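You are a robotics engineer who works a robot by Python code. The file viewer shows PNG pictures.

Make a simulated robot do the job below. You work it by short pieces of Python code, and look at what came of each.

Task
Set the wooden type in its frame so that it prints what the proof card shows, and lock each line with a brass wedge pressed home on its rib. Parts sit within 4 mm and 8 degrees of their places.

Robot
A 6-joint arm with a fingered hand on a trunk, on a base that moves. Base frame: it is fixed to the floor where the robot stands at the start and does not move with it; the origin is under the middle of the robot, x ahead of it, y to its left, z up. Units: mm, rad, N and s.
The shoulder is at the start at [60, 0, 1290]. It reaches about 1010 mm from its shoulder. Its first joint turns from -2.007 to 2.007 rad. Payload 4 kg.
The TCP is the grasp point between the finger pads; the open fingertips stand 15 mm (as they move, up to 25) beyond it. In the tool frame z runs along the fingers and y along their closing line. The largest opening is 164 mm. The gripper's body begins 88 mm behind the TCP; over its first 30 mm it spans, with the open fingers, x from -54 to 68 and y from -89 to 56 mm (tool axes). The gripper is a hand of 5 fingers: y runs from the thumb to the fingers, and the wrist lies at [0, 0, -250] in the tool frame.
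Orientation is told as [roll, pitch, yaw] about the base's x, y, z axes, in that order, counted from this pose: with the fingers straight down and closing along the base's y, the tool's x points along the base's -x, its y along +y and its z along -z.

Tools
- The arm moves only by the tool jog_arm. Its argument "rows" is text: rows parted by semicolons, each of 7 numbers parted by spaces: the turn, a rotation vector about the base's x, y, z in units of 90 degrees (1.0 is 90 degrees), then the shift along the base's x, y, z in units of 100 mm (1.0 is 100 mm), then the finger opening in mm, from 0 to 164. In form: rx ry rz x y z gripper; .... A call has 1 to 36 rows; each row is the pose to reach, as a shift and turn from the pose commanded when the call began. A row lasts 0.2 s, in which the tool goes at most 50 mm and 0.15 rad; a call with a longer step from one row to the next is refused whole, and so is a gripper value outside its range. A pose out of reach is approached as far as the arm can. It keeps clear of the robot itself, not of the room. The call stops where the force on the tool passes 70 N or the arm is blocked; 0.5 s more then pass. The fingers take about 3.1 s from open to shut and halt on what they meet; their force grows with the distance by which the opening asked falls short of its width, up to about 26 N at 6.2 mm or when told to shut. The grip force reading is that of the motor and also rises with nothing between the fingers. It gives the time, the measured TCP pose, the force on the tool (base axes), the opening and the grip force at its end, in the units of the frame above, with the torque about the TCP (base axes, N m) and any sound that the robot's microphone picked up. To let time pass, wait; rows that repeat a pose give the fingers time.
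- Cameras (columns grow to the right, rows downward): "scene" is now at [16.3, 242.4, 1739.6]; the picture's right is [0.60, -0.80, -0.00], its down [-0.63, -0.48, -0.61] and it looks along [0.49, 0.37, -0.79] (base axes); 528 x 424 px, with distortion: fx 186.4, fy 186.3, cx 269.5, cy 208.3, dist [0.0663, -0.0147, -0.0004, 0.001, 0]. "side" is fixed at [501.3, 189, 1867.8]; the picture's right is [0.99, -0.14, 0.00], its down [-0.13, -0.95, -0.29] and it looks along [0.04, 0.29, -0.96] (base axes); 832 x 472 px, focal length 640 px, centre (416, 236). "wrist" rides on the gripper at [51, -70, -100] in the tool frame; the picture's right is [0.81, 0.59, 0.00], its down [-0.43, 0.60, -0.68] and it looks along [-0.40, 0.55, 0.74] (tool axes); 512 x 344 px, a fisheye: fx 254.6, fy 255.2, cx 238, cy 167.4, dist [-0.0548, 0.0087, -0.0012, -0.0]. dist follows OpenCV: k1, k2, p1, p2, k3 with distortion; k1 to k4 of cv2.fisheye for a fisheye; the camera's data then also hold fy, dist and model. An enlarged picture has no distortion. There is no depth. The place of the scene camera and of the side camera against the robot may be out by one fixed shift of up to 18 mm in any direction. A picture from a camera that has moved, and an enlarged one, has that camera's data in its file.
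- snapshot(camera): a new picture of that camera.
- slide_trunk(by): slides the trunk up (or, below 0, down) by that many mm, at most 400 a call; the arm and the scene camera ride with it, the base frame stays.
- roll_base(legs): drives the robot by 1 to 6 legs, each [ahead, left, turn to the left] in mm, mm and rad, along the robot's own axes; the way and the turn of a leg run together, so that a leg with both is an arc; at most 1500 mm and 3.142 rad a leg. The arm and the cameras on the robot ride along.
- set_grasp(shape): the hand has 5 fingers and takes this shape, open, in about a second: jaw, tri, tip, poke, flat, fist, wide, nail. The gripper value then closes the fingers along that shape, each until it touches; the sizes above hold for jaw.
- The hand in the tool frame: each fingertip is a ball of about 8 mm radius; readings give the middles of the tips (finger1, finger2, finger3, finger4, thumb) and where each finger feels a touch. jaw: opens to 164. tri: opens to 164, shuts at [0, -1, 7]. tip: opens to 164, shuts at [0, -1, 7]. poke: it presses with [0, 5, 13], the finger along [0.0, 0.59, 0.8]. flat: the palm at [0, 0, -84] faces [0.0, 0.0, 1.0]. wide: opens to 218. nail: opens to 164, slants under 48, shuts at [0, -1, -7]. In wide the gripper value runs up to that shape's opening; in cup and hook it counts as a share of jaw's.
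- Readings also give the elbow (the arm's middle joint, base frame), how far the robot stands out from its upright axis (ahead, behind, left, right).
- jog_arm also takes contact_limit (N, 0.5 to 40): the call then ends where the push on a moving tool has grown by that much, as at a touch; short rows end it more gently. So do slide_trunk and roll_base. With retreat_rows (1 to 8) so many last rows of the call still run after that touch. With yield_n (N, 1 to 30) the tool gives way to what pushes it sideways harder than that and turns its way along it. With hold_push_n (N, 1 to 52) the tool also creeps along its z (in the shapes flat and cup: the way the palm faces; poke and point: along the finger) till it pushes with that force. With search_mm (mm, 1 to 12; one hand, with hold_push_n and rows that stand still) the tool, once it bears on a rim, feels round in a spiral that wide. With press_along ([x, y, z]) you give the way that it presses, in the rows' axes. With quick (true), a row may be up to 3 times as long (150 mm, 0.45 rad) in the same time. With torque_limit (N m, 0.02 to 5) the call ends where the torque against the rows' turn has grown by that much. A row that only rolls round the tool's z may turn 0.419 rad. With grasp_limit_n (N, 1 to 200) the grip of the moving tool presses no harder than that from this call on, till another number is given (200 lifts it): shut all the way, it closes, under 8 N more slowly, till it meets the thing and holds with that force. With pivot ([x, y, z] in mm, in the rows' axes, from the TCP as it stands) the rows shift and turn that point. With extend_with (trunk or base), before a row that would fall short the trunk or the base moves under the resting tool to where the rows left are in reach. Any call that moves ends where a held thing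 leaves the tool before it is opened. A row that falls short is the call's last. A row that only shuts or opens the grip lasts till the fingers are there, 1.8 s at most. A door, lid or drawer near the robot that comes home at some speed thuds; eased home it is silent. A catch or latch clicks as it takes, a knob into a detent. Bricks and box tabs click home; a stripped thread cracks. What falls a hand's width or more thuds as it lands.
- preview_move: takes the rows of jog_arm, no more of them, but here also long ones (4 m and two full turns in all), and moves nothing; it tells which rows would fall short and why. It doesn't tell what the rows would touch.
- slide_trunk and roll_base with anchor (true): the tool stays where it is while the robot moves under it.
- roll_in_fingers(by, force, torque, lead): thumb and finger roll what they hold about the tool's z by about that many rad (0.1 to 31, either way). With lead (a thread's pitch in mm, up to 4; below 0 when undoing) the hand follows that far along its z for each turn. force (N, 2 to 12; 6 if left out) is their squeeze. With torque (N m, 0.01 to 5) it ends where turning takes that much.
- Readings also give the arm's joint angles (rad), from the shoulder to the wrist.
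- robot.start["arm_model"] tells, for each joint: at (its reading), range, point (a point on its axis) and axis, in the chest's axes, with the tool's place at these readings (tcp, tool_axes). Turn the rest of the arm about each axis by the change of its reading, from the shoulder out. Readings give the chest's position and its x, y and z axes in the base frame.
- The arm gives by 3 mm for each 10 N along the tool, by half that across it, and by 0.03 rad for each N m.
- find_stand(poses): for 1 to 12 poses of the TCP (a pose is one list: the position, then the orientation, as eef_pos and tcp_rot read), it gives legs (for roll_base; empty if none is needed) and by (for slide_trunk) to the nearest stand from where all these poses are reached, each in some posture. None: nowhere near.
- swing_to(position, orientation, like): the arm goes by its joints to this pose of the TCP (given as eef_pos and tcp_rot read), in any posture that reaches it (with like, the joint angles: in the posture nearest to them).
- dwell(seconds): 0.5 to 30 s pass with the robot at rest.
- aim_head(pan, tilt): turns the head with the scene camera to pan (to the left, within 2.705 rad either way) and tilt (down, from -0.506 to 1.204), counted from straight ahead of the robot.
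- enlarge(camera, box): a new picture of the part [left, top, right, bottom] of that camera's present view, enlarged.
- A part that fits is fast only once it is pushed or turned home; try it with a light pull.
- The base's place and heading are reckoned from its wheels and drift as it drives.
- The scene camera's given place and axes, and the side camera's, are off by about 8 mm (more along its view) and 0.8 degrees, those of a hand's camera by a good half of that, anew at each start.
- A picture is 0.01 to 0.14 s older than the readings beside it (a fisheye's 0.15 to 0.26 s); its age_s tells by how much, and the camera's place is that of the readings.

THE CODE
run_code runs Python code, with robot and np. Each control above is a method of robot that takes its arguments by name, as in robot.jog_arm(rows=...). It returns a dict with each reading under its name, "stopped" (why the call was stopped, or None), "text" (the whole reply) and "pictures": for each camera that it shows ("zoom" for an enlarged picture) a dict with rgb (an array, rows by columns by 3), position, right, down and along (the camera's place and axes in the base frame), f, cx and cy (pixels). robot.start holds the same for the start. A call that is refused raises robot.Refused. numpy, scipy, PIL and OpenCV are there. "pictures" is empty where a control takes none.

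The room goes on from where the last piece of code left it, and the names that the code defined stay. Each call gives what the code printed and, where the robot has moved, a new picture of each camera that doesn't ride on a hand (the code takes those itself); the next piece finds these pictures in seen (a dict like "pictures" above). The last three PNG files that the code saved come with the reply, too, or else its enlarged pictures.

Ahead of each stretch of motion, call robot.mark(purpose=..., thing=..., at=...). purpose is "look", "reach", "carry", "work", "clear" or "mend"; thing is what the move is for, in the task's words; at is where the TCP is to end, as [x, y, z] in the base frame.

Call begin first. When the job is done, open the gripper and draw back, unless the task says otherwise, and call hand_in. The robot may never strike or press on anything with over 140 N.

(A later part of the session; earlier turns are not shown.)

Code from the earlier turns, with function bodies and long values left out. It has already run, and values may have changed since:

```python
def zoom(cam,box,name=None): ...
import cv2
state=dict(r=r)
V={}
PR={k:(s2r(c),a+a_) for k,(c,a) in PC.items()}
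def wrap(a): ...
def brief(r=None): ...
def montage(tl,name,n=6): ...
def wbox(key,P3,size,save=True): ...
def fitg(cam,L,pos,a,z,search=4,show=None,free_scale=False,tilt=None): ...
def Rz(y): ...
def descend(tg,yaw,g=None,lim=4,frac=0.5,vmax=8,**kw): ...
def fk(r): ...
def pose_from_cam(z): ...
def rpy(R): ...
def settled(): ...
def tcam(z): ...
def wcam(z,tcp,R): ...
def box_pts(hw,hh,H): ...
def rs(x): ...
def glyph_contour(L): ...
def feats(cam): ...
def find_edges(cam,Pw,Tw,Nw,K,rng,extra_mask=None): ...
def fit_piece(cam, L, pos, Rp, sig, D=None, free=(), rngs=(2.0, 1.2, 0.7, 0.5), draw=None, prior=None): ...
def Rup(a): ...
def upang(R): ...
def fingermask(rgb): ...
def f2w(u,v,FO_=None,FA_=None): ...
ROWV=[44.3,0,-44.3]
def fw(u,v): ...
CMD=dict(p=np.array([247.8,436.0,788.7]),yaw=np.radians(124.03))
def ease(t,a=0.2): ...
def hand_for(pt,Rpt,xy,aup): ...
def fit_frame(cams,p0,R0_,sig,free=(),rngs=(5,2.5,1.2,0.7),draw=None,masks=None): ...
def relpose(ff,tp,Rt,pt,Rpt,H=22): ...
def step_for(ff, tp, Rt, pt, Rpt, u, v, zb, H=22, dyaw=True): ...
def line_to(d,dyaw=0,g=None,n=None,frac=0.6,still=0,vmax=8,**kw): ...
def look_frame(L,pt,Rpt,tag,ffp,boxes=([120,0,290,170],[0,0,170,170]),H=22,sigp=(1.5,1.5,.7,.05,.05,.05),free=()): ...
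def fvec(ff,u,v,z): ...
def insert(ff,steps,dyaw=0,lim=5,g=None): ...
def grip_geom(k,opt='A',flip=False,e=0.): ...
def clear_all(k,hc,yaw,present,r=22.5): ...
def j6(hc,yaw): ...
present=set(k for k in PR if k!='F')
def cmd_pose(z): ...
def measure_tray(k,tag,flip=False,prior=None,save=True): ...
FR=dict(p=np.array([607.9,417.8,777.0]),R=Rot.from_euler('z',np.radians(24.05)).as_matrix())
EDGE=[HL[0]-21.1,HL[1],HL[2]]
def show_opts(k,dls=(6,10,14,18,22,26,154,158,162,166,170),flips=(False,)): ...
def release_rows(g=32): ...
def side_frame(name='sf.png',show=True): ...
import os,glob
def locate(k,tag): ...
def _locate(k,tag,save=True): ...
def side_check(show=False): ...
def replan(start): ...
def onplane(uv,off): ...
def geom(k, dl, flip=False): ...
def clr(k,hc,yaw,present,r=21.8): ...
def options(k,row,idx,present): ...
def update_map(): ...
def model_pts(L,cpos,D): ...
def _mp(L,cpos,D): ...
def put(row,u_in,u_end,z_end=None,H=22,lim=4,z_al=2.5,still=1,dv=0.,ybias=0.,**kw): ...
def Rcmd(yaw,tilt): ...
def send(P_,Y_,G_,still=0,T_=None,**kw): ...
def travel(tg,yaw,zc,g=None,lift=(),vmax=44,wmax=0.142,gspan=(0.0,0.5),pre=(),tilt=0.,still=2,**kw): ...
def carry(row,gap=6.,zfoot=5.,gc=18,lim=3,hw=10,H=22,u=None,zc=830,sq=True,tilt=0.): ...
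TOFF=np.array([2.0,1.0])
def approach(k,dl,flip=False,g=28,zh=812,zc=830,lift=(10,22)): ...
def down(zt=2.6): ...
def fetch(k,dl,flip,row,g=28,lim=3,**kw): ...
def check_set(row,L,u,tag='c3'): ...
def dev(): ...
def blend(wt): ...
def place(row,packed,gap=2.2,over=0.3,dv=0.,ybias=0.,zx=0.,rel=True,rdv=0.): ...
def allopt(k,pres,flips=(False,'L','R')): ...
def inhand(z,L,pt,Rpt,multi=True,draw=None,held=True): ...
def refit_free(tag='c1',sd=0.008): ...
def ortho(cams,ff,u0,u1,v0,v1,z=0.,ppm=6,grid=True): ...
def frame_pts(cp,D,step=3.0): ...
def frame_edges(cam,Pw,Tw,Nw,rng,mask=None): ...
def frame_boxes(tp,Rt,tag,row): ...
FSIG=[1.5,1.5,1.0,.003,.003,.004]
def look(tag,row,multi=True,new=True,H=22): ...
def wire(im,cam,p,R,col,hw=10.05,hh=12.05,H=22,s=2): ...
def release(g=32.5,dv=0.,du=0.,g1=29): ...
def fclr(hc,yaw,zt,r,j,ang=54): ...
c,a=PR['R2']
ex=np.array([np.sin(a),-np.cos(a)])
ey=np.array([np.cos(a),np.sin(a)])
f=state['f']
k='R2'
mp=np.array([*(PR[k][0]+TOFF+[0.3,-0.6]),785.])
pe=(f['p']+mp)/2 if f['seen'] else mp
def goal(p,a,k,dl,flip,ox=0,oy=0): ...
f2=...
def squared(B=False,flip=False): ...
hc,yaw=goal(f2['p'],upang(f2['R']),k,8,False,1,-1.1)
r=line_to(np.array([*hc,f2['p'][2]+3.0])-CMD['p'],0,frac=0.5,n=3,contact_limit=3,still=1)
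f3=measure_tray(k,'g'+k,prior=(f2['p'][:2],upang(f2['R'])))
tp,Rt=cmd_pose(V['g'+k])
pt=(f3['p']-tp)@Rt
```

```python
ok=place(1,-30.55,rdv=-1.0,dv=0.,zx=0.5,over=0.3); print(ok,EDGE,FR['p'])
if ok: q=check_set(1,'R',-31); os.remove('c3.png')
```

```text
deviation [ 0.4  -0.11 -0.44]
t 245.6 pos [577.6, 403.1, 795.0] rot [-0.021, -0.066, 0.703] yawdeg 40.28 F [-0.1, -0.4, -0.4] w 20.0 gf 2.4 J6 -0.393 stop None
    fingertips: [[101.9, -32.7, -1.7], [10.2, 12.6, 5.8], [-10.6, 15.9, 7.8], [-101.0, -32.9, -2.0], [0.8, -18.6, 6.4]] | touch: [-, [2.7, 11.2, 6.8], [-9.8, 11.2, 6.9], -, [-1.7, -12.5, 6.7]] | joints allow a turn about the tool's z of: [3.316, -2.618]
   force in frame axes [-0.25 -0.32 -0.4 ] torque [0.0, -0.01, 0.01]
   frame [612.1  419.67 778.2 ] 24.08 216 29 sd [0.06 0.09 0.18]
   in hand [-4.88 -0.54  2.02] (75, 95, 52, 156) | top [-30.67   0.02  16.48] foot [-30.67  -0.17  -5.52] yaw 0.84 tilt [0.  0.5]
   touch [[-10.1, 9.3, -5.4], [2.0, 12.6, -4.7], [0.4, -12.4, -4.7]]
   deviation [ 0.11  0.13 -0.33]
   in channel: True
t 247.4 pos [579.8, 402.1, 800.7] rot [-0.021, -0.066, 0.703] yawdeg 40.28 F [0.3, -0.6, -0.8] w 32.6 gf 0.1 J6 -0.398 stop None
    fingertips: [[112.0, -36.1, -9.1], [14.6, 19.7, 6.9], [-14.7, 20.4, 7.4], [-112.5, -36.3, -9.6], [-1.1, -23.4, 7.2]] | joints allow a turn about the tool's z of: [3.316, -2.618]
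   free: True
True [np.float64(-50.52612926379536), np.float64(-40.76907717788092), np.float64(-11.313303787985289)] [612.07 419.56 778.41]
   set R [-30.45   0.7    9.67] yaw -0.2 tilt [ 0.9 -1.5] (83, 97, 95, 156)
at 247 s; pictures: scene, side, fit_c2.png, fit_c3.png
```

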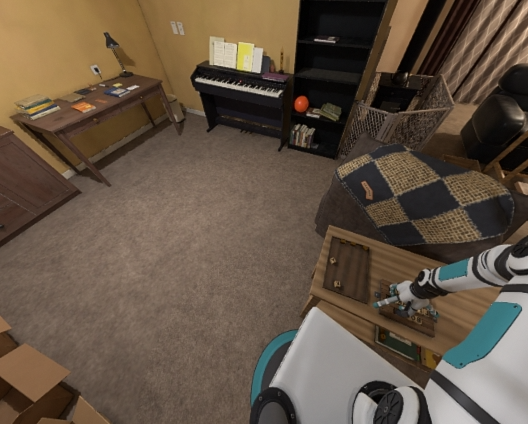

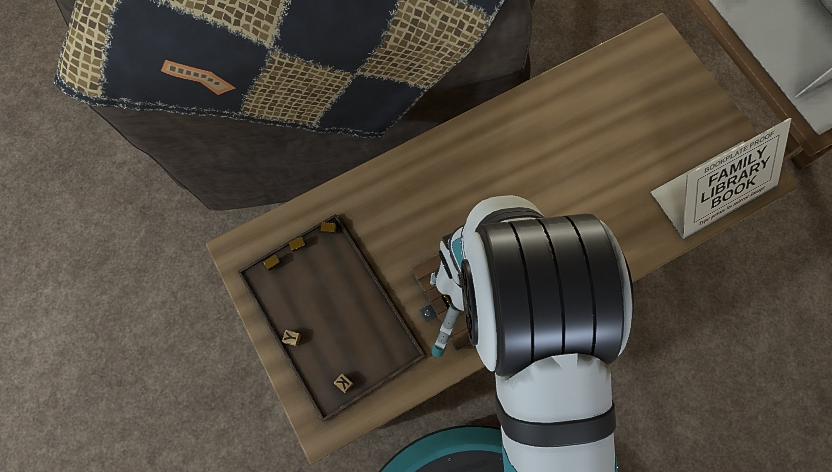

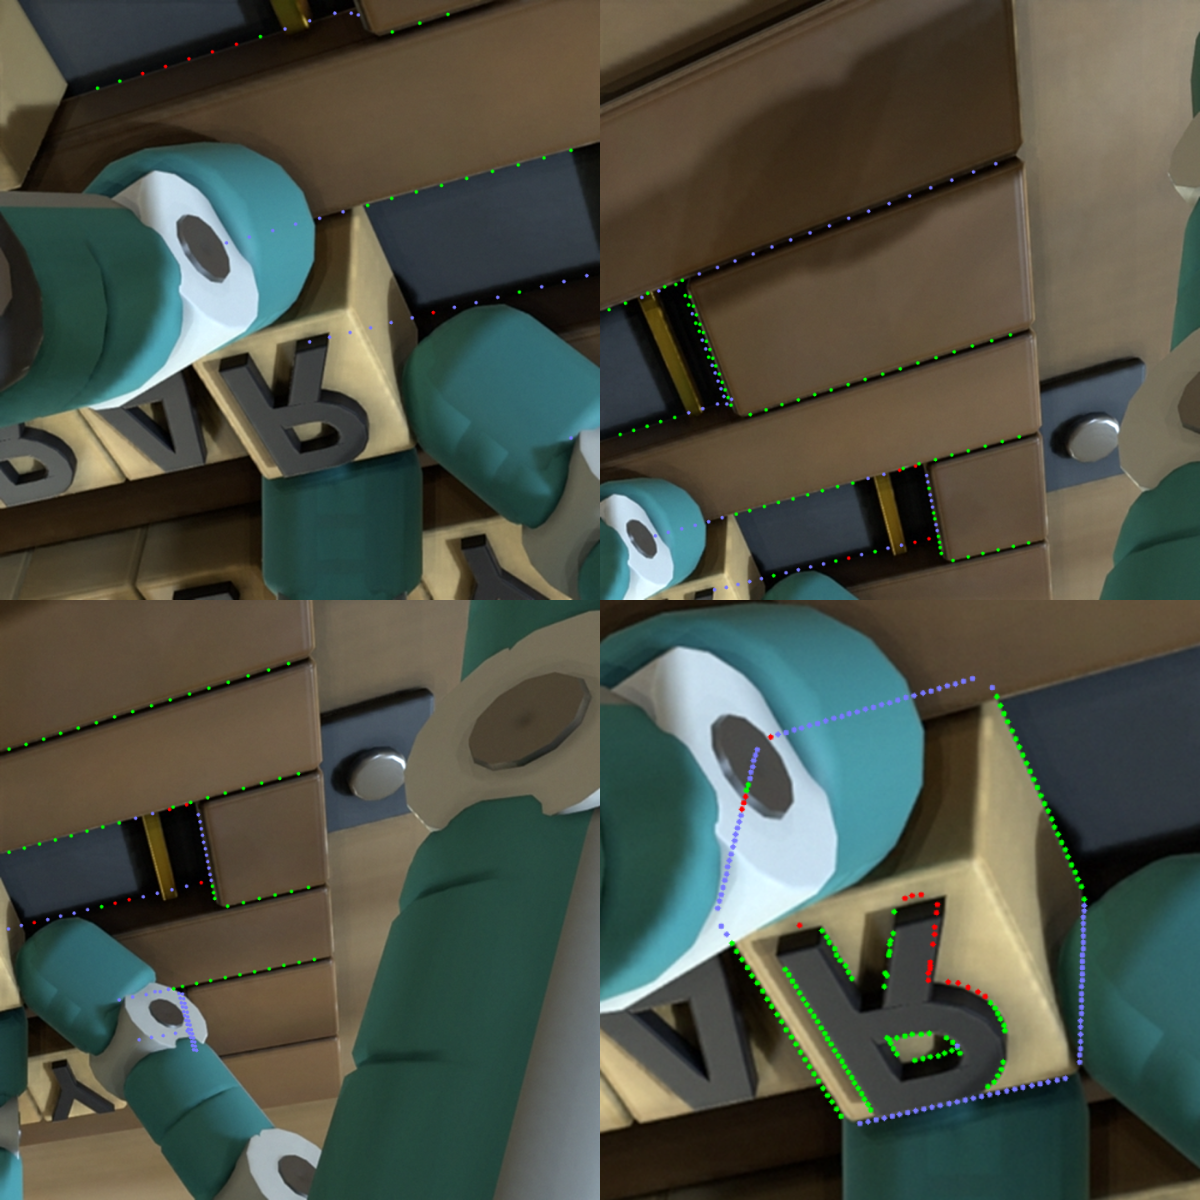

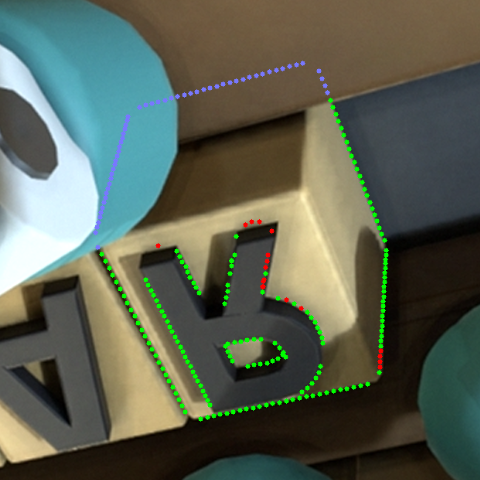

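```python
print(update_map()); print(options('Y1',1,6,present)[:2])
ok=fetch('Y1',20,False,1,gap=4.5,tilt=4); print(ok, dev())
```

```text
tray check, off: {'W1': ([-0.3, 0.9], np.float64(-0.0), 0.72), 'W2': ([-0.5, 0.9], np.float64(-1.3), 0.73), 'W3': ([-0.7, 0.5], np.float64(-0.5), 0.65)}
{}
[(0.0, 'Y1', 20, False, (76.2, 'K'), (36.2, 'K'), -54), (0.3, 'Y1', 17, False, (75.4, 'K'), (41.7, 'K'), -51)]
rows 13 turn 50 J6 -0.63
t 251.3 pos [270.7, 338.9, 812.5] rot [-0.004, 0.002, 1.588] yawdeg 90.99 F [-0.4, -0.6, 0.2] w 29.3 gf 0.1 J6 -0.937 stop None
    mean force: [-0.04, -0.13, -0.04] | fingertips: [[113.1, -36.7, -11.1], [13.4, 16.4, 6.0], [-12.0, 17.4, 5.9], [-108.7, -34.8, -8.0], [0.2, -22.2, 6.7]] | joints allow a turn about the tool's z of: [3.84, -2.094]
     Y1 [ 2.37  3.95 -0.84] da 0.4 0.59
   map [277.53 351.62 785.37] own [277.56 351.62 785.37]
   offset [ 2.56  3.74 -0.43]
t 252.8 pos [273.4, 344.3, 787.8] rot [-0.004, 0.002, 1.588] yawdeg 90.99 F [0.4, -0.3, 0.5] w 29.3 gf 0.1 J6 -0.948 stop None
    fingertips: [[113.1, -36.7, -11.1], [13.4, 16.4, 6.0], [-12.0, 17.4, 5.9], [-108.7, -34.8, -8.0], [0.2, -22.2, 6.7]] | joints allow a turn about the tool's z of: [3.84, -2.094]
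   Y1 at [276.39 349.68 784.62] d [-1.15 -1.94] da 0.0 (65, 73, 91, 156)
   in tool [-3.42 -0.5   3.35]
DOWN CHECK FAILED
False [ 0.07  0.08 -0.22]
at 253 s; pictures: scene, side, sf.png, gY1.png, fit_gY1.png
```

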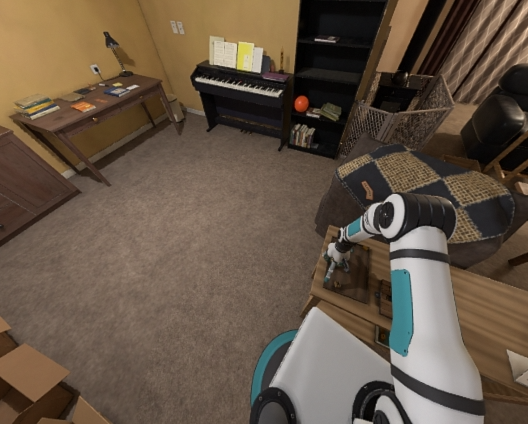

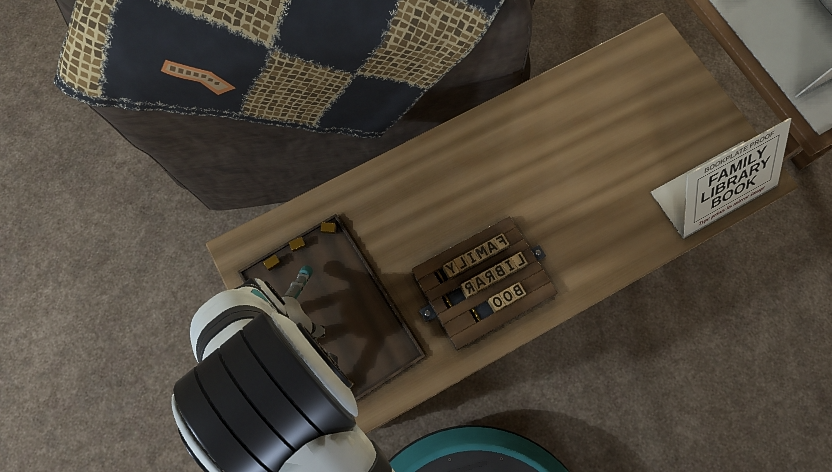

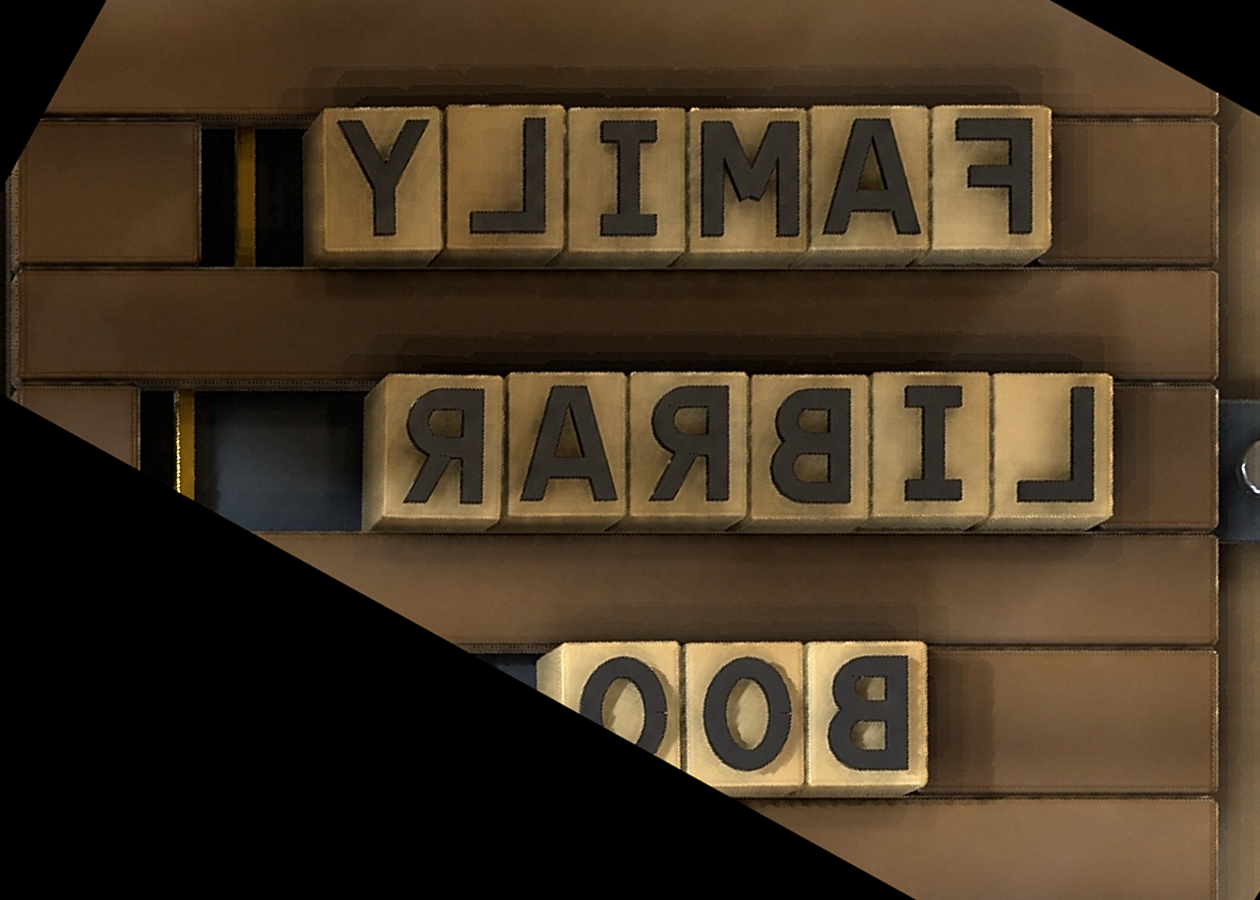

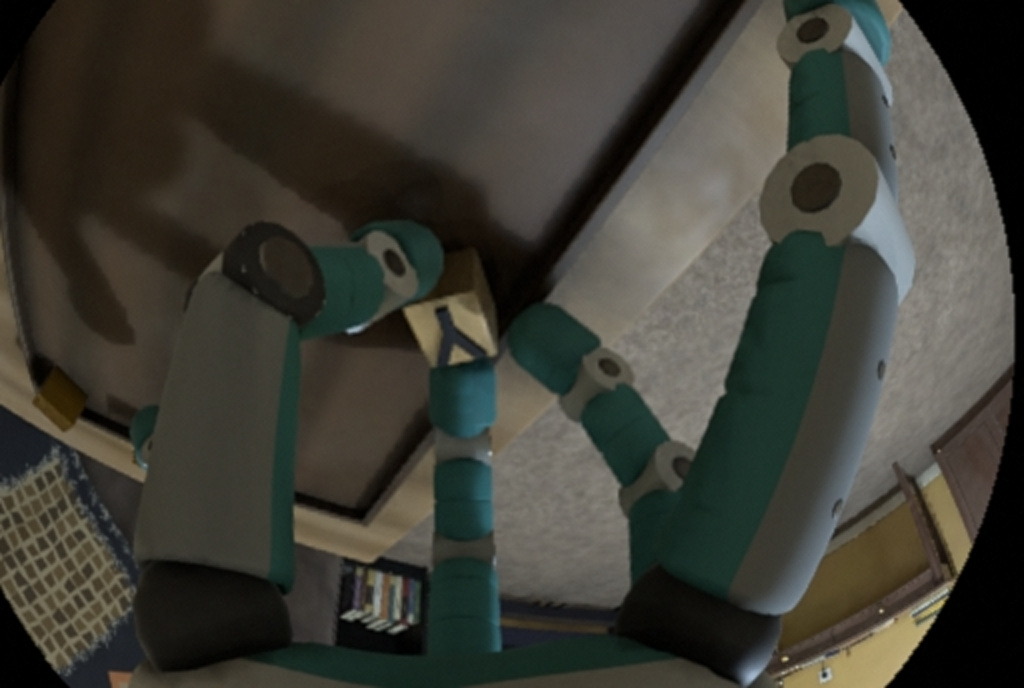

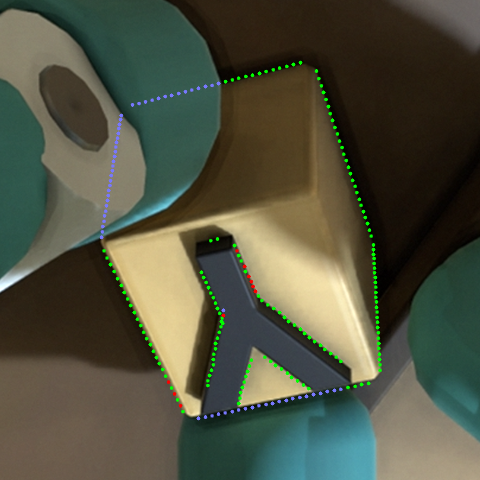

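```python
for n in ('gY1.png','fit_gY1.png','hY1.png','fit_hY1.png'):
    if os.path.exists(n): os.remove(n)
EDGE[1]=-41.0
carry(1,gap=4.5,lim=3,tilt=4); look('c1',1); os.remove('c1.png'); print(dev())
```

```text
rows 14 turn -47 J6 -0.72
t 256.6 pos [554.2, 391.4, 806.4] rot [-0.027, -0.065, 0.77] yawdeg 44.12 F [0.2, -0.7, -0.2] w 22.1 gf 2.8 J6 -0.372 stop None
    mean force: [0.34, 0.64, 0.06] | fingertips: [[101.9, -32.8, -2.2], [9.6, 13.8, 6.2], [-12.0, 15.9, 6.4], [-106.4, -35.0, -4.4], [0.1, -19.5, 7.6]] | touch: [-, [2.8, 10.8, 5.8], [-9.4, 9.7, 6.9], -, [-2.0, -13.2, 7.3]] | joints allow a turn about the tool's z of: [3.316, -2.618]
   frame [610.56 419.79 778.79] 24.2 252 79 sd [0.04 0.08 0.19]
   in hand [-3.73 -0.34  1.89] (72, 73, 65, 156) | top [-57.58  -0.5   26.51] foot [-56.75  -0.32   4.53] yaw -2.27 tilt [-2.16 -0.49]
   touch [[-10.1, 7.8, -4.3], [1.6, 11.4, -5.0], [3.4, -12.6, -5.2]]
[-1.28  0.82  0.37]
at 257 s; pictures: scene, side, fit_c1.png
```

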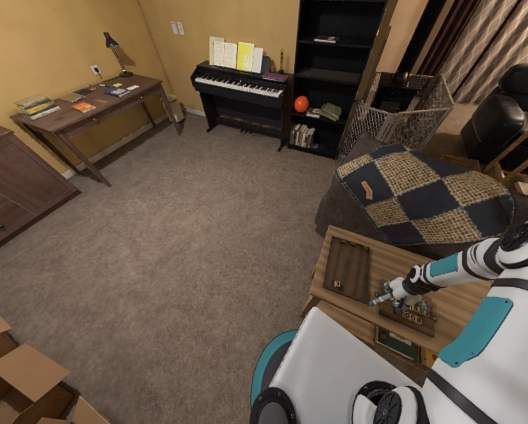

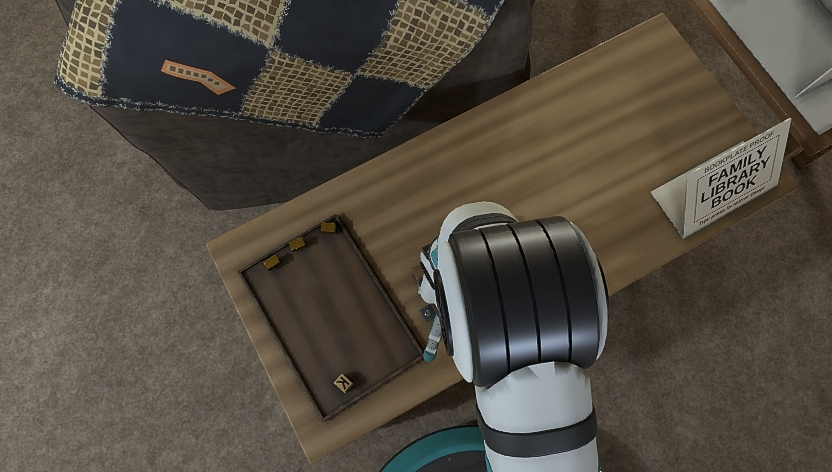

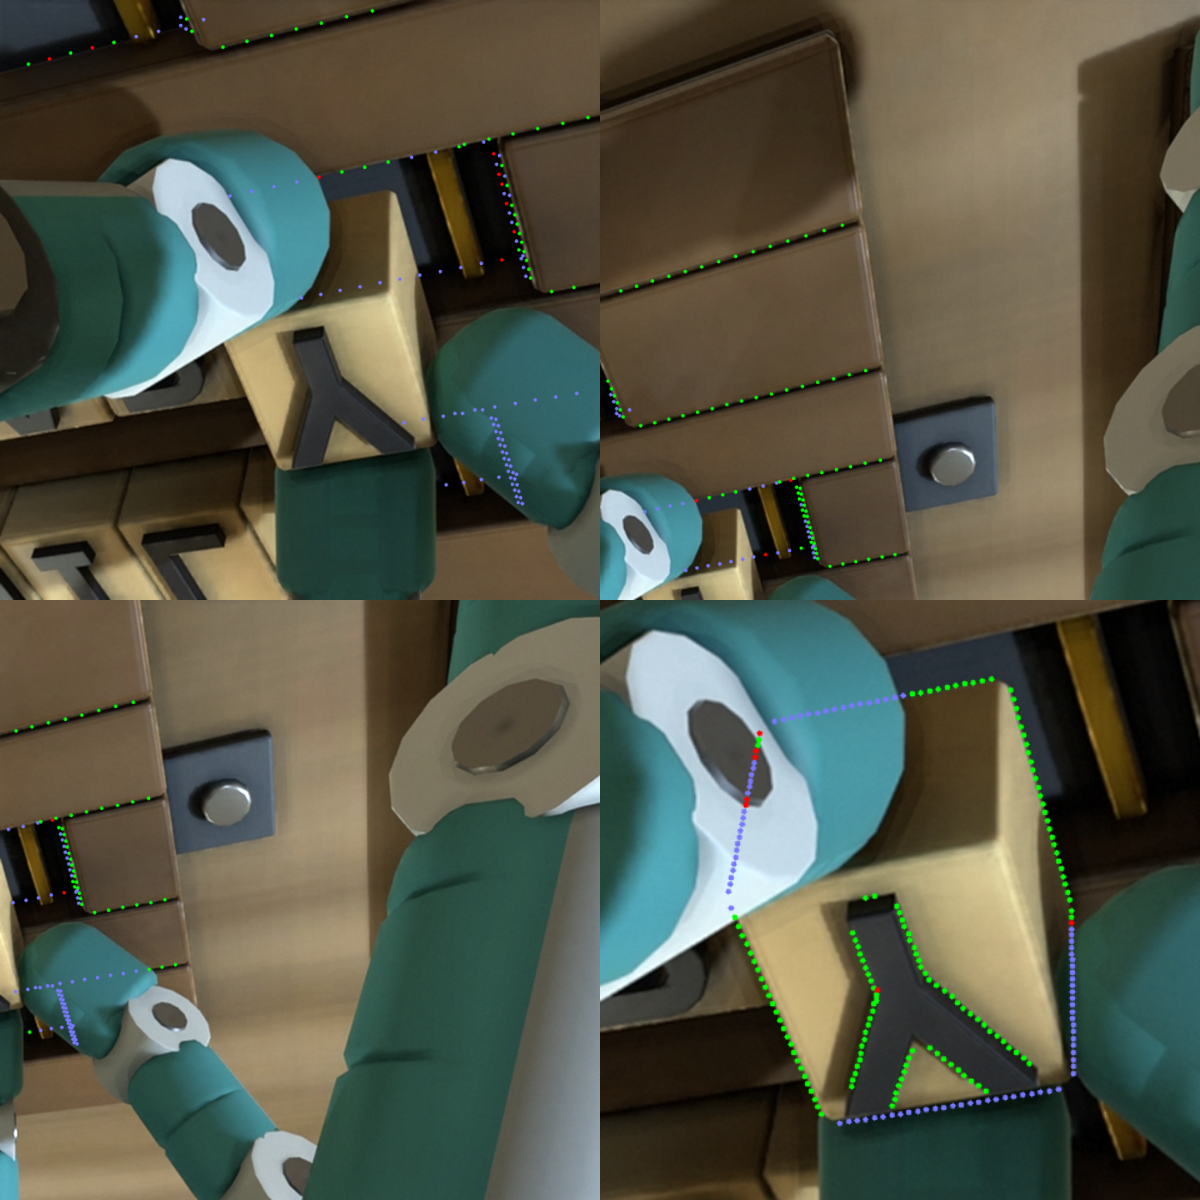

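```python
ok=place(1,-50.7,rdv=-0.8,dv=0.,zx=0.5,over=0.7); print(ok,EDGE,FR['p'])
if ok: q=check_set(1,'Y',-51); os.remove('c3.png')
if os.path.exists('fit_c1.png'): os.remove('fit_c1.png')
```

```text
deviation [-1.28  0.82  0.37]
t 257.6 pos [558.7, 395.4, 803.8] rot [-0.029, -0.067, 0.808] yawdeg 46.29 F [0.3, -0.7, -0.8] w 22.1 gf 2.7 J6 -0.417 stop None
    mean force: [0.06, -0.02, -0.24] | fingertips: [[101.9, -32.8, -2.2], [9.6, 13.8, 6.2], [-12.0, 15.9, 6.4], [-106.4, -35.0, -4.4], [0.1, -19.5, 7.6]] | touch: [-, [3.0, 11.2, 6.4], [-10.5, 10.1, 6.8], -, [-1.3, -12.5, 6.6]] | joints allow a turn about the tool's z of: [3.491, -2.618]
   frame [611.47 418.38 778.33] 24.12 263 82 sd [0.04 0.08 0.17]
   in hand [-3.74 -0.25  1.82] (71, 73, 66, 156) | top [-53.68   0.86  24.51] foot [-52.82   1.02   2.52] yaw 0.1 tilt [-2.25 -0.4 ]
   touch [[-10.4, 8.1, -5.0], [2.6, 12.1, -4.9], [2.5, -12.3, -4.6]]
   deviation [-1.03 -0.84 -0.08]
t 259.1 pos [561.8, 394.7, 795.9] rot [-0.026, -0.066, 0.807] yawdeg 46.24 F [-0.3, 0.9, 0.3] w 22.1 gf 2.9 J6 -0.414 stop None
    fingertips: [[101.9, -32.8, -2.2], [10.0, 13.8, 4.1], [-11.8, 16.8, 6.9], [-106.4, -35.0, -4.4], [-0.1, -18.2, 6.4]] | touch: [-, [4.8, 11.4, 5.5], [-8.8, 10.3, 7.0], -, [-2.0, -12.3, 5.8]] | joints allow a turn about the tool's z of: [3.491, -2.618]
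   force in frame axes [0.09 0.94 0.3 ] torque [0.03, 0.05, -0.01]
   frame [611.8  419.24 778.5 ] 24.16 262 89 sd [0.04 0.08 0.17]
   in hand [-4.05 -0.    1.91] (71, 72, 53, 156) | top [-50.42  -0.22  16.07] foot [-50.94  -0.15  -5.92] yaw 0.01 tilt [ 1.35 -0.17]
   touch [[-12.1, 7.3, -4.8], [1.0, 11.3, -5.0], [3.1, -12.2, -3.6]]
   deviation [-0.38 -0.18  0.09]
   in channel: True
t 261.1 pos [561.6, 394.6, 803.0] rot [-0.029, -0.066, 0.808] yawdeg 46.29 F [0.1, 0.2, 0.5] w 32.7 gf 0.1 J6 -0.417 stop None
    fingertips: [[108.7, -35.0, -7.0], [13.0, 19.1, 5.3], [-14.7, 20.6, 6.7], [-108.5, -36.3, -7.6], [0.6, -23.8, 7.3]] | joints allow a turn about the tool's z of: [3.491, -2.618]
   free: True
True [np.float64(-50.52612926379536), np.float64(-61.03635900842166), np.float64(-11.313303787985289)] [611.98 419.45 778.44]
   set Y [-50.81  -1.05  11.39] yaw 0.3 tilt [ 0.02 -0.14] (71, 73, 94, 156)
at 261 s; pictures: scene, side, fit_c2.png, fit_c3.png
```

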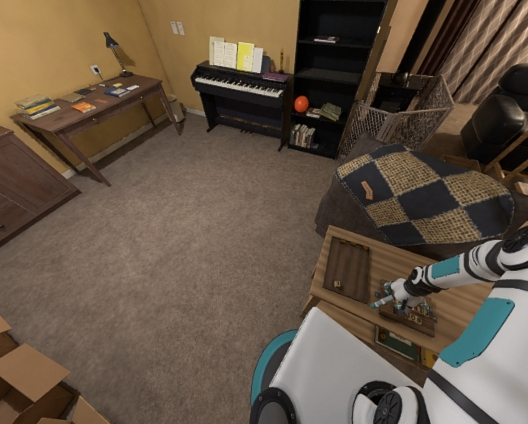

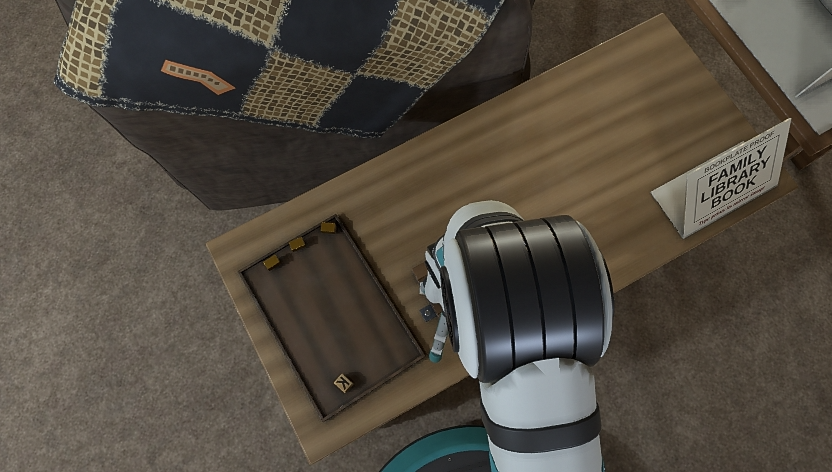

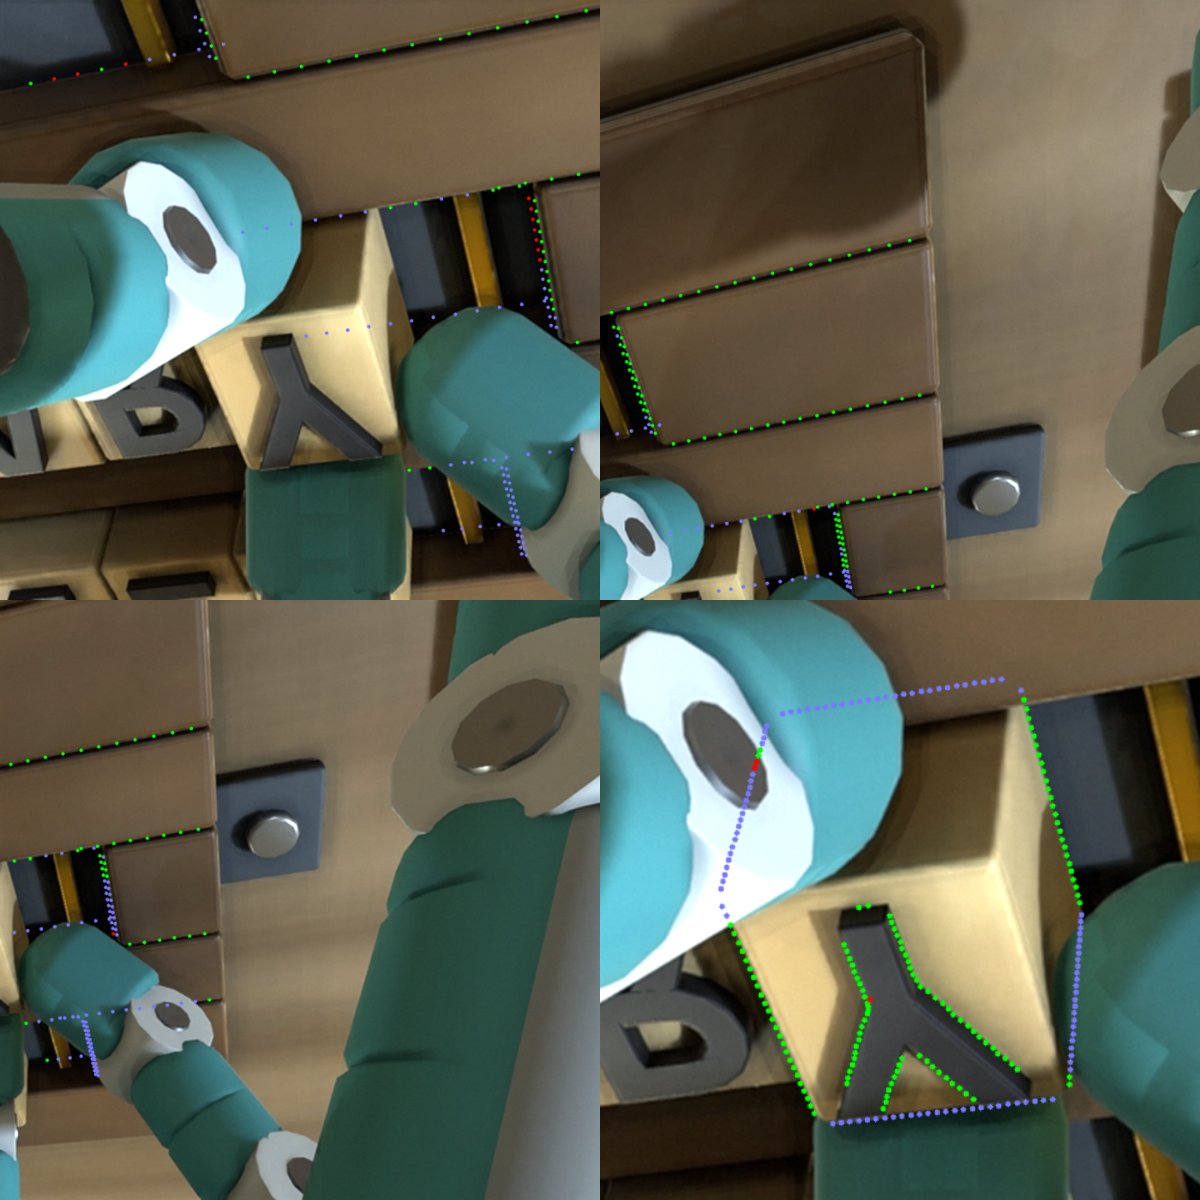

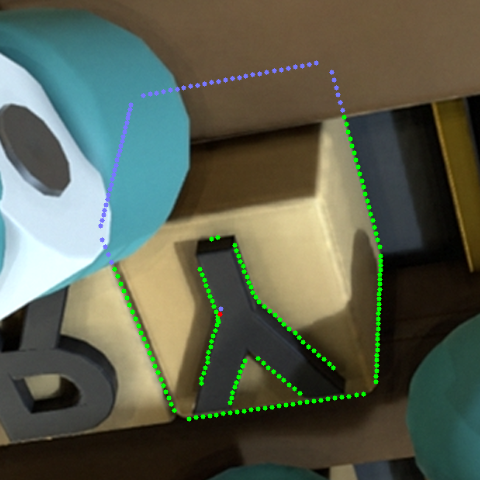

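```python
tag='c3'; tp,Rt=cmd_pose(V[tag]); cams=[wcam(V[q],tp,Rt) for q in (tag+'p',tag+'0',tag+'1',tag+'2')]
ffr=fit_frame(cams,FR['p'],FR['R'],FSIG,rngs=(3,2,1.0,0.6)); RIB=[]
for r_,u in ((0,-60.4),(1,-70.6),(2,-40.1)):
    z=wbox('rib%d'%r_,ffr['p']+ffr['R']@[u,ROWV[r_],-6],84,False); RIB.append((wcam(z,tp,Rt),ffr))
montage([np.clip(cv2.resize(c['rgb'],(600,600)).astype(float)**0.75*5.5,0,255).astype(np.uint8) for c,_ in RIB],'ribs.png',3)
print(update_map()); print(options('K',2,3,present)[:2])
def fetch(k,dl,flip,row,g=28,lim=3,**kw):
    approach(k,dl,flip,g=g); state['sidecam']=side_frame(show=True)
    f=state['f']
    if not f['seen']: print('NOT SEEN'); return False
    f['p'][:2]=0.6*f['p'][:2]+0.4*(PR[k][0]+TOFF+[0.6,0])
    if not down(): print('DOWN CHECK FAILED'); return False
    for n in ('g'+k+'.png','fit_g'+k+'.png','h'+k+'.png','fit_h'+k+'.png'):
        if os.path.exists(n): os.remove(n)
    carry(row,lim=lim,**kw); look('c1',row); os.remove('c1.png'); return True
ok=fetch('K',20,False,2,gap=4.5); print(ok, dev())
```

```text
tray check, off: {'W1': ([-0.3, 0.9], np.float64(0.1), 0.72), 'W2': ([-0.5, 0.9], np.float64(-1.3), 0.73), 'W3': ([-0.7, 0.5], np.float64(-0.4), 0.64)}
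{}
[(0.2, 'K', 20, False, (202.6, 'W1'), (192.1, 'W3'), -30), (0.4, 'K', 17, False, (202.4, 'W1'), (197.5, 'W3'), -27)]
rows 11 turn 18 J6 -0.16
t 263.9 pos [355.6, 258.4, 813.3] rot [-0.002, 0.0, 1.122] yawdeg 64.29 F [0.4, 0.2, 1.0] w 27.6 gf 0.1 J6 -0.52 stop None
    mean force: [-0.23, -0.43, 0.09] | fingertips: [[113.2, -37.1, -10.5], [12.9, 18.0, 6.4], [-13.1, 16.6, 7.0], [-112.8, -36.3, -11.5], [0.2, -23.2, 7.3]] | joints allow a turn about the tool's z of: [3.491, -2.618]
     K [-0.9   1.68 -1.33] da 0.1 0.59
   map [359.03 266.14 785.27] own [359.04 266.12 785.27]
   offset [-0.67  1.16 -0.53]
t 265.3 pos [352.7, 261.1, 787.3] rot [-0.004, 0.002, 1.122] yawdeg 64.29 F [-0.1, 0.6, -0.1] w 27.6 gf 0.1 J6 -0.518 stop None
    fingertips: [[113.2, -37.1, -10.5], [12.9, 18.0, 6.4], [-13.1, 16.6, 7.0], [-112.8, -36.3, -11.5], [0.2, -23.2, 7.3]] | joints allow a turn about the tool's z of: [3.665, -2.618]
   K at [360.63 267.29 784.16] d [1.09 1.62] da -0.1 (72, 88, 82, 156)
   in tool [-7.27 -1.96  3.72]
rows 14 turn -20 J6 -0.83
t 269.4 pos [600.9, 364.5, 810.0] rot [-0.001, -0.002, 0.773] yawdeg 44.29 F [-0.3, 1.0, 0.0] w 21.9 gf 3.6 J6 -0.829 stop None
    mean force: [0.16, -0.05, 0.17] | fingertips: [[101.6, -33.2, -1.5], [9.7, 12.7, 5.1], [-10.8, 15.7, 7.3], [-101.8, -33.3, -2.3], [0.1, -18.7, 6.4]] | touch: [-, -, [-8.7, 9.4, 7.3], -, [-1.9, -12.9, 6.0]] | joints allow a turn about the tool's z of: [3.84, -2.094]
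   frame [609.52 419.63 777.01] 24.37 130 41 sd [0.16 0.26 0.38]
   in hand [-6.92 -1.71  1.23] (80, 88, 76, 156) | top [-22.24 -45.32  29.09] foot [-22.34 -45.4    7.09] yaw 0.06 tilt [0.27 0.19]
   touch [[-2.1, 11.1, -6.0], [-0.9, -12.2, -4.8]]
True [-2.17  1.16 -1.43]
at 269 s; pictures: scene, side, ribs.png, sf.png, fit_c1.png
```

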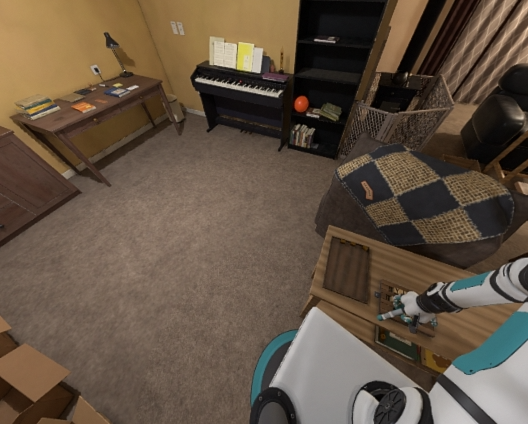

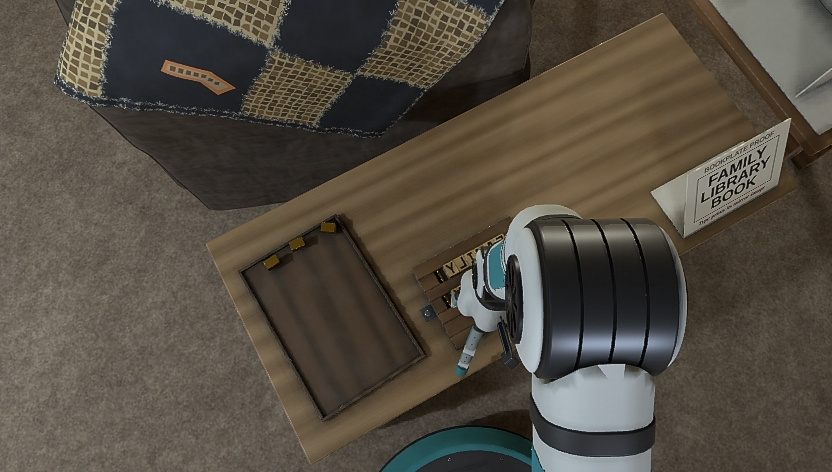

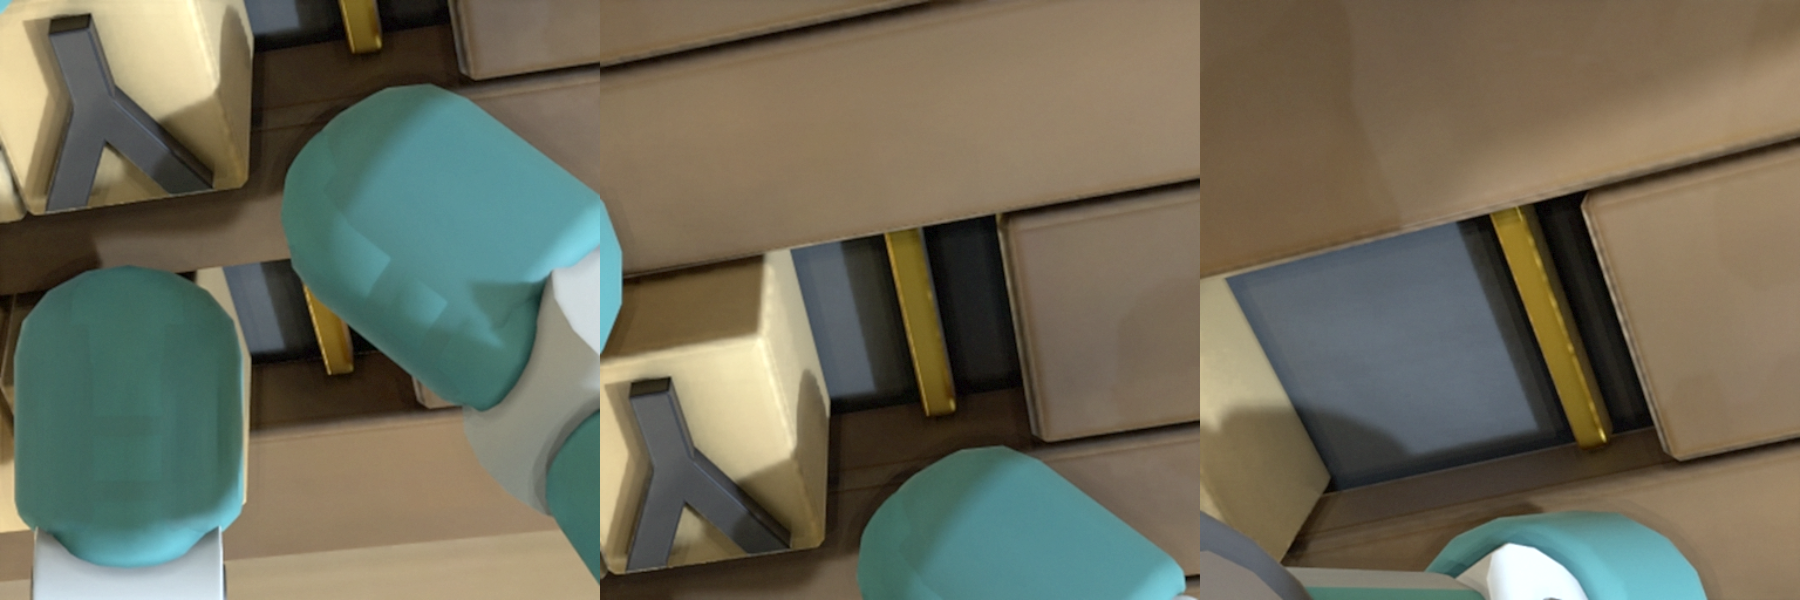

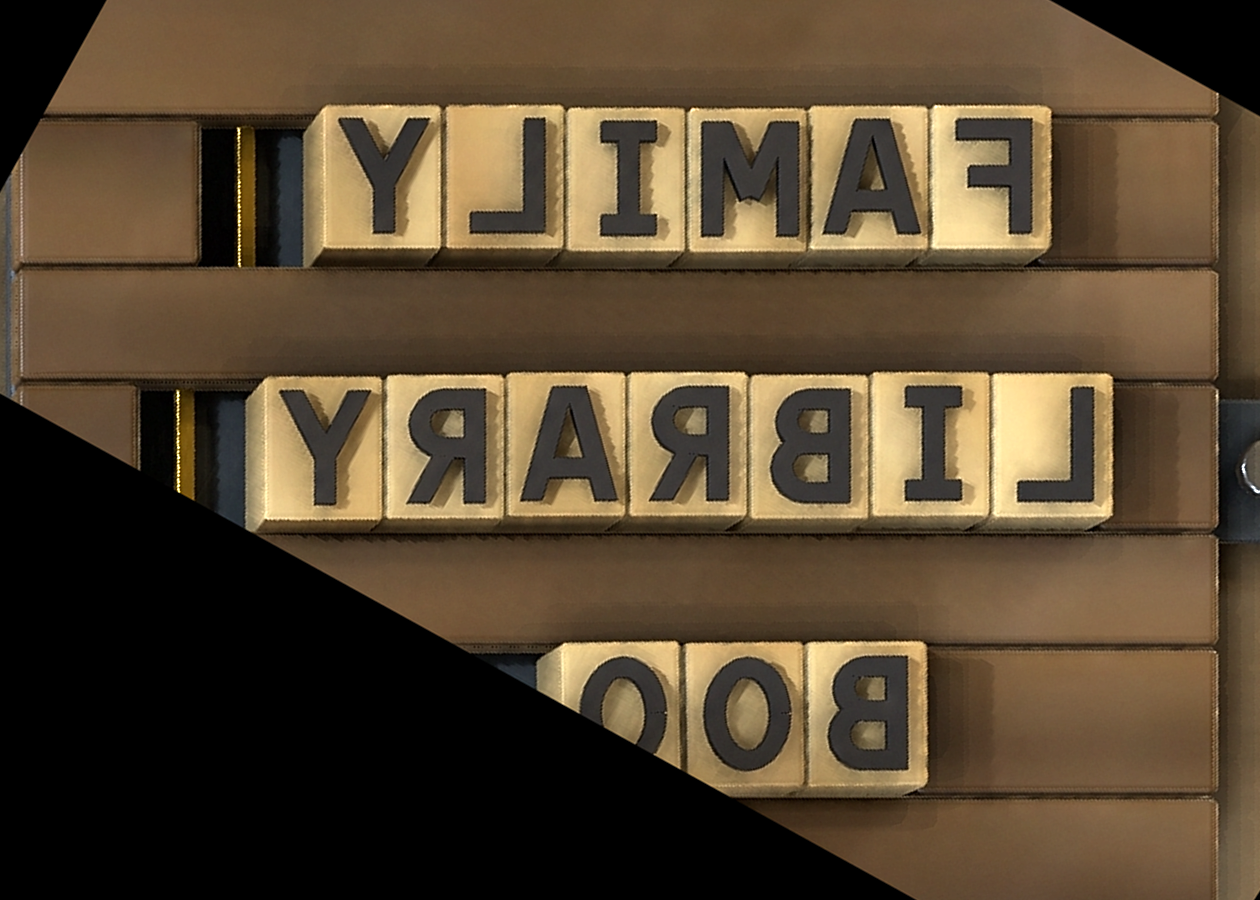

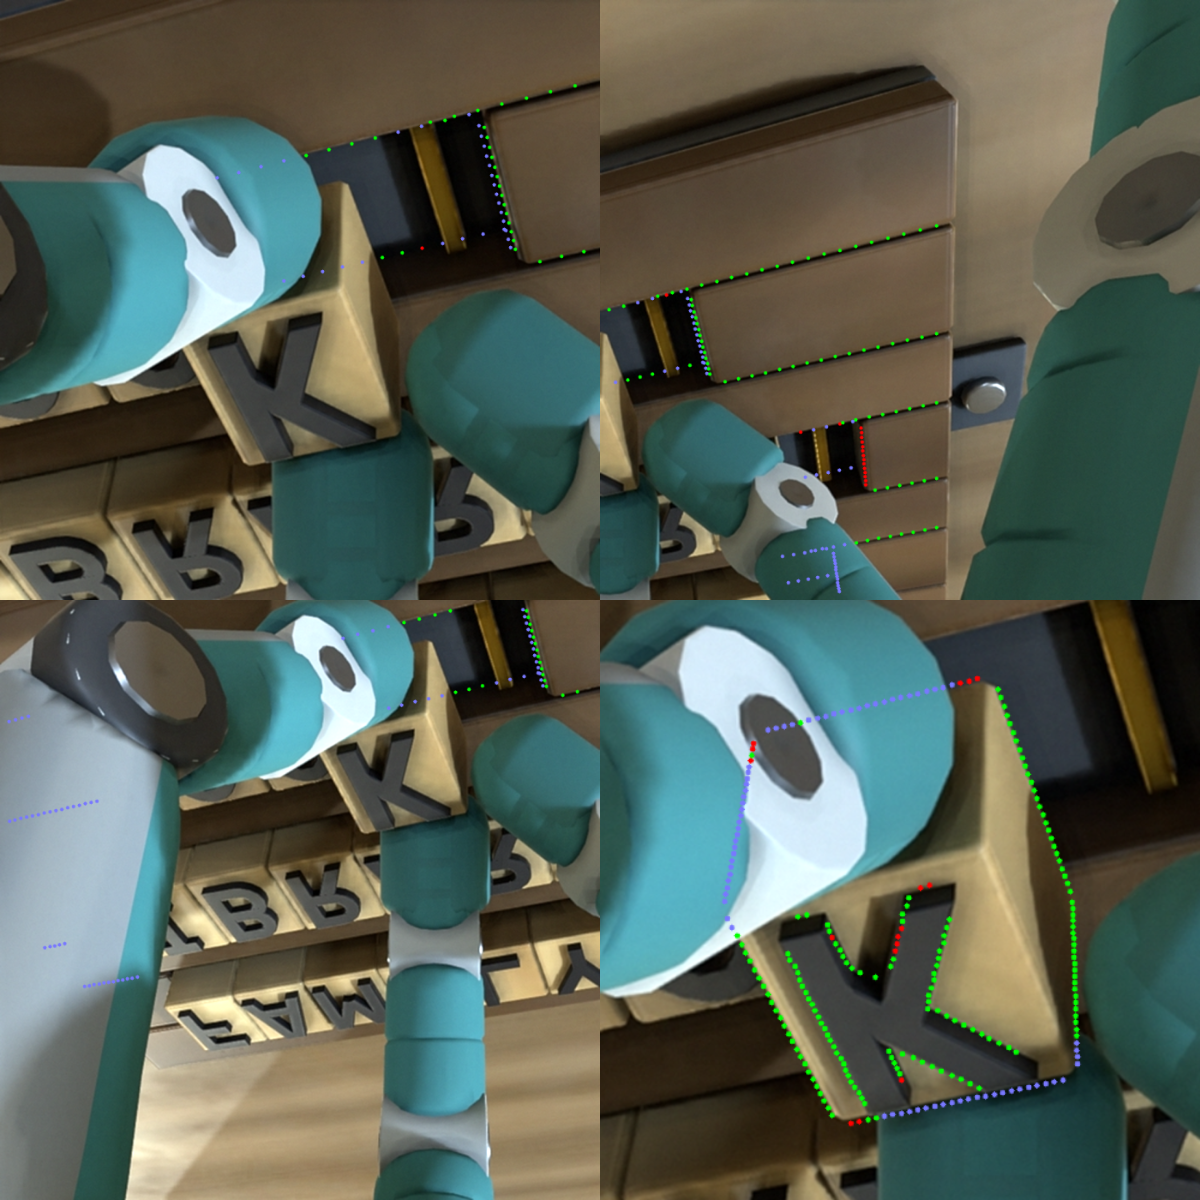

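```python
ok=place(2,-20.75,gap=2.8,rdv=-0.9,dv=0.,over=0.6); print(ok,EDGE,FR['p'])
if ok: q=check_set(2,'K',-21); os.remove('c3.png')
if os.path.exists('fit_c1.png'): os.remove('fit_c1.png')
```

```text
deviation [-2.17  1.16 -1.43]
t 270.3 pos [600.2, 365.2, 804.6] rot [-0.001, -0.002, 0.766] yawdeg 43.89 F [0.2, 0.2, -0.2] w 21.2 gf 3.1 J6 -0.813 stop None
    mean force: [-0.16, 0.71, -0.01] | fingertips: [[101.6, -33.2, -1.5], [9.7, 12.7, 5.1], [-12.1, 16.6, 6.7], [-101.8, -33.3, -2.3], [0.1, -18.7, 6.4]] | touch: [-, -, [-9.8, 10.3, 7.4], -, [-2.1, -13.0, 7.0]] | joints allow a turn about the tool's z of: [3.84, -2.094]
   frame [611.   419.73 778.16] 24.39 119 37 sd [0.16 0.27 0.37]
   in hand [-7.4  -1.72  1.91] (73, 88, 74, 156) | top [-23.83 -44.39  23.39] foot [-23.83 -44.54   1.39] yaw -1.42 tilt [-0.01  0.37]
   touch [[-2.0, 12.1, -5.4], [-0.9, -12.4, -5.2]]
   deviation [-0.78  0.65 -0.28]
t 271.9 pos [600.9, 365.9, 796.3] rot [-0.004, -0.001, 0.785] yawdeg 44.98 F [0.8, -0.1, 0.1] w 21.8 gf 2.7 J6 -0.836 stop None
    fingertips: [[101.6, -33.2, -1.5], [9.7, 12.7, 5.1], [-12.0, 16.5, 5.8], [-101.8, -33.3, -2.3], [0.0, -19.0, 7.7]] | touch: [-, -, [-9.0, 9.8, 7.6], -, [-1.9, -12.1, 5.3]] | joints allow a turn about the tool's z of: [3.84, -2.094]
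   force in frame axes [ 0.69 -0.42  0.1 ] torque [-0.01, 0.0, 0.04]
   frame [613.23 420.09 778.57] 24.54 118 35 sd [0.16 0.26 0.36]
   in hand [-7.45 -1.77  1.74] (80, 88, 71, 156) | top [-22.2  -43.73  16.34] foot [-22.3  -43.72  -5.66] yaw 0.12 tilt [ 0.25 -0.03]
   touch [[-2.5, 11.4, -5.9], [-1.6, -11.6, -3.6]]
   deviation [1.41 0.07 0.13]
   in channel: True
t 273.8 pos [602.9, 364.3, 803.9] rot [-0.002, -0.002, 0.785] yawdeg 44.98 F [0.0, -0.2, 0.3] w 30.9 gf 0.1 J6 -0.84 stop None
    fingertips: [[107.1, -35.3, -6.2], [13.4, 17.9, 5.9], [-14.7, 21.6, 7.7], [-106.6, -35.1, -5.9], [0.0, -24.3, 7.1]] | joints allow a turn about the tool's z of: [3.84, -2.094]
   free: True
True [np.float64(-50.52612926379536), np.float64(-61.03635900842166), np.float64(-32.39923930191065)] [612.42 419.67 778.49]
   set K [-21.89 -44.8   11.03] yaw -0.1 tilt [-0.44  2.07] (82, 88, 99, 156)
at 274 s; pictures: scene, side, fit_c2.png, fit_c3.png
```

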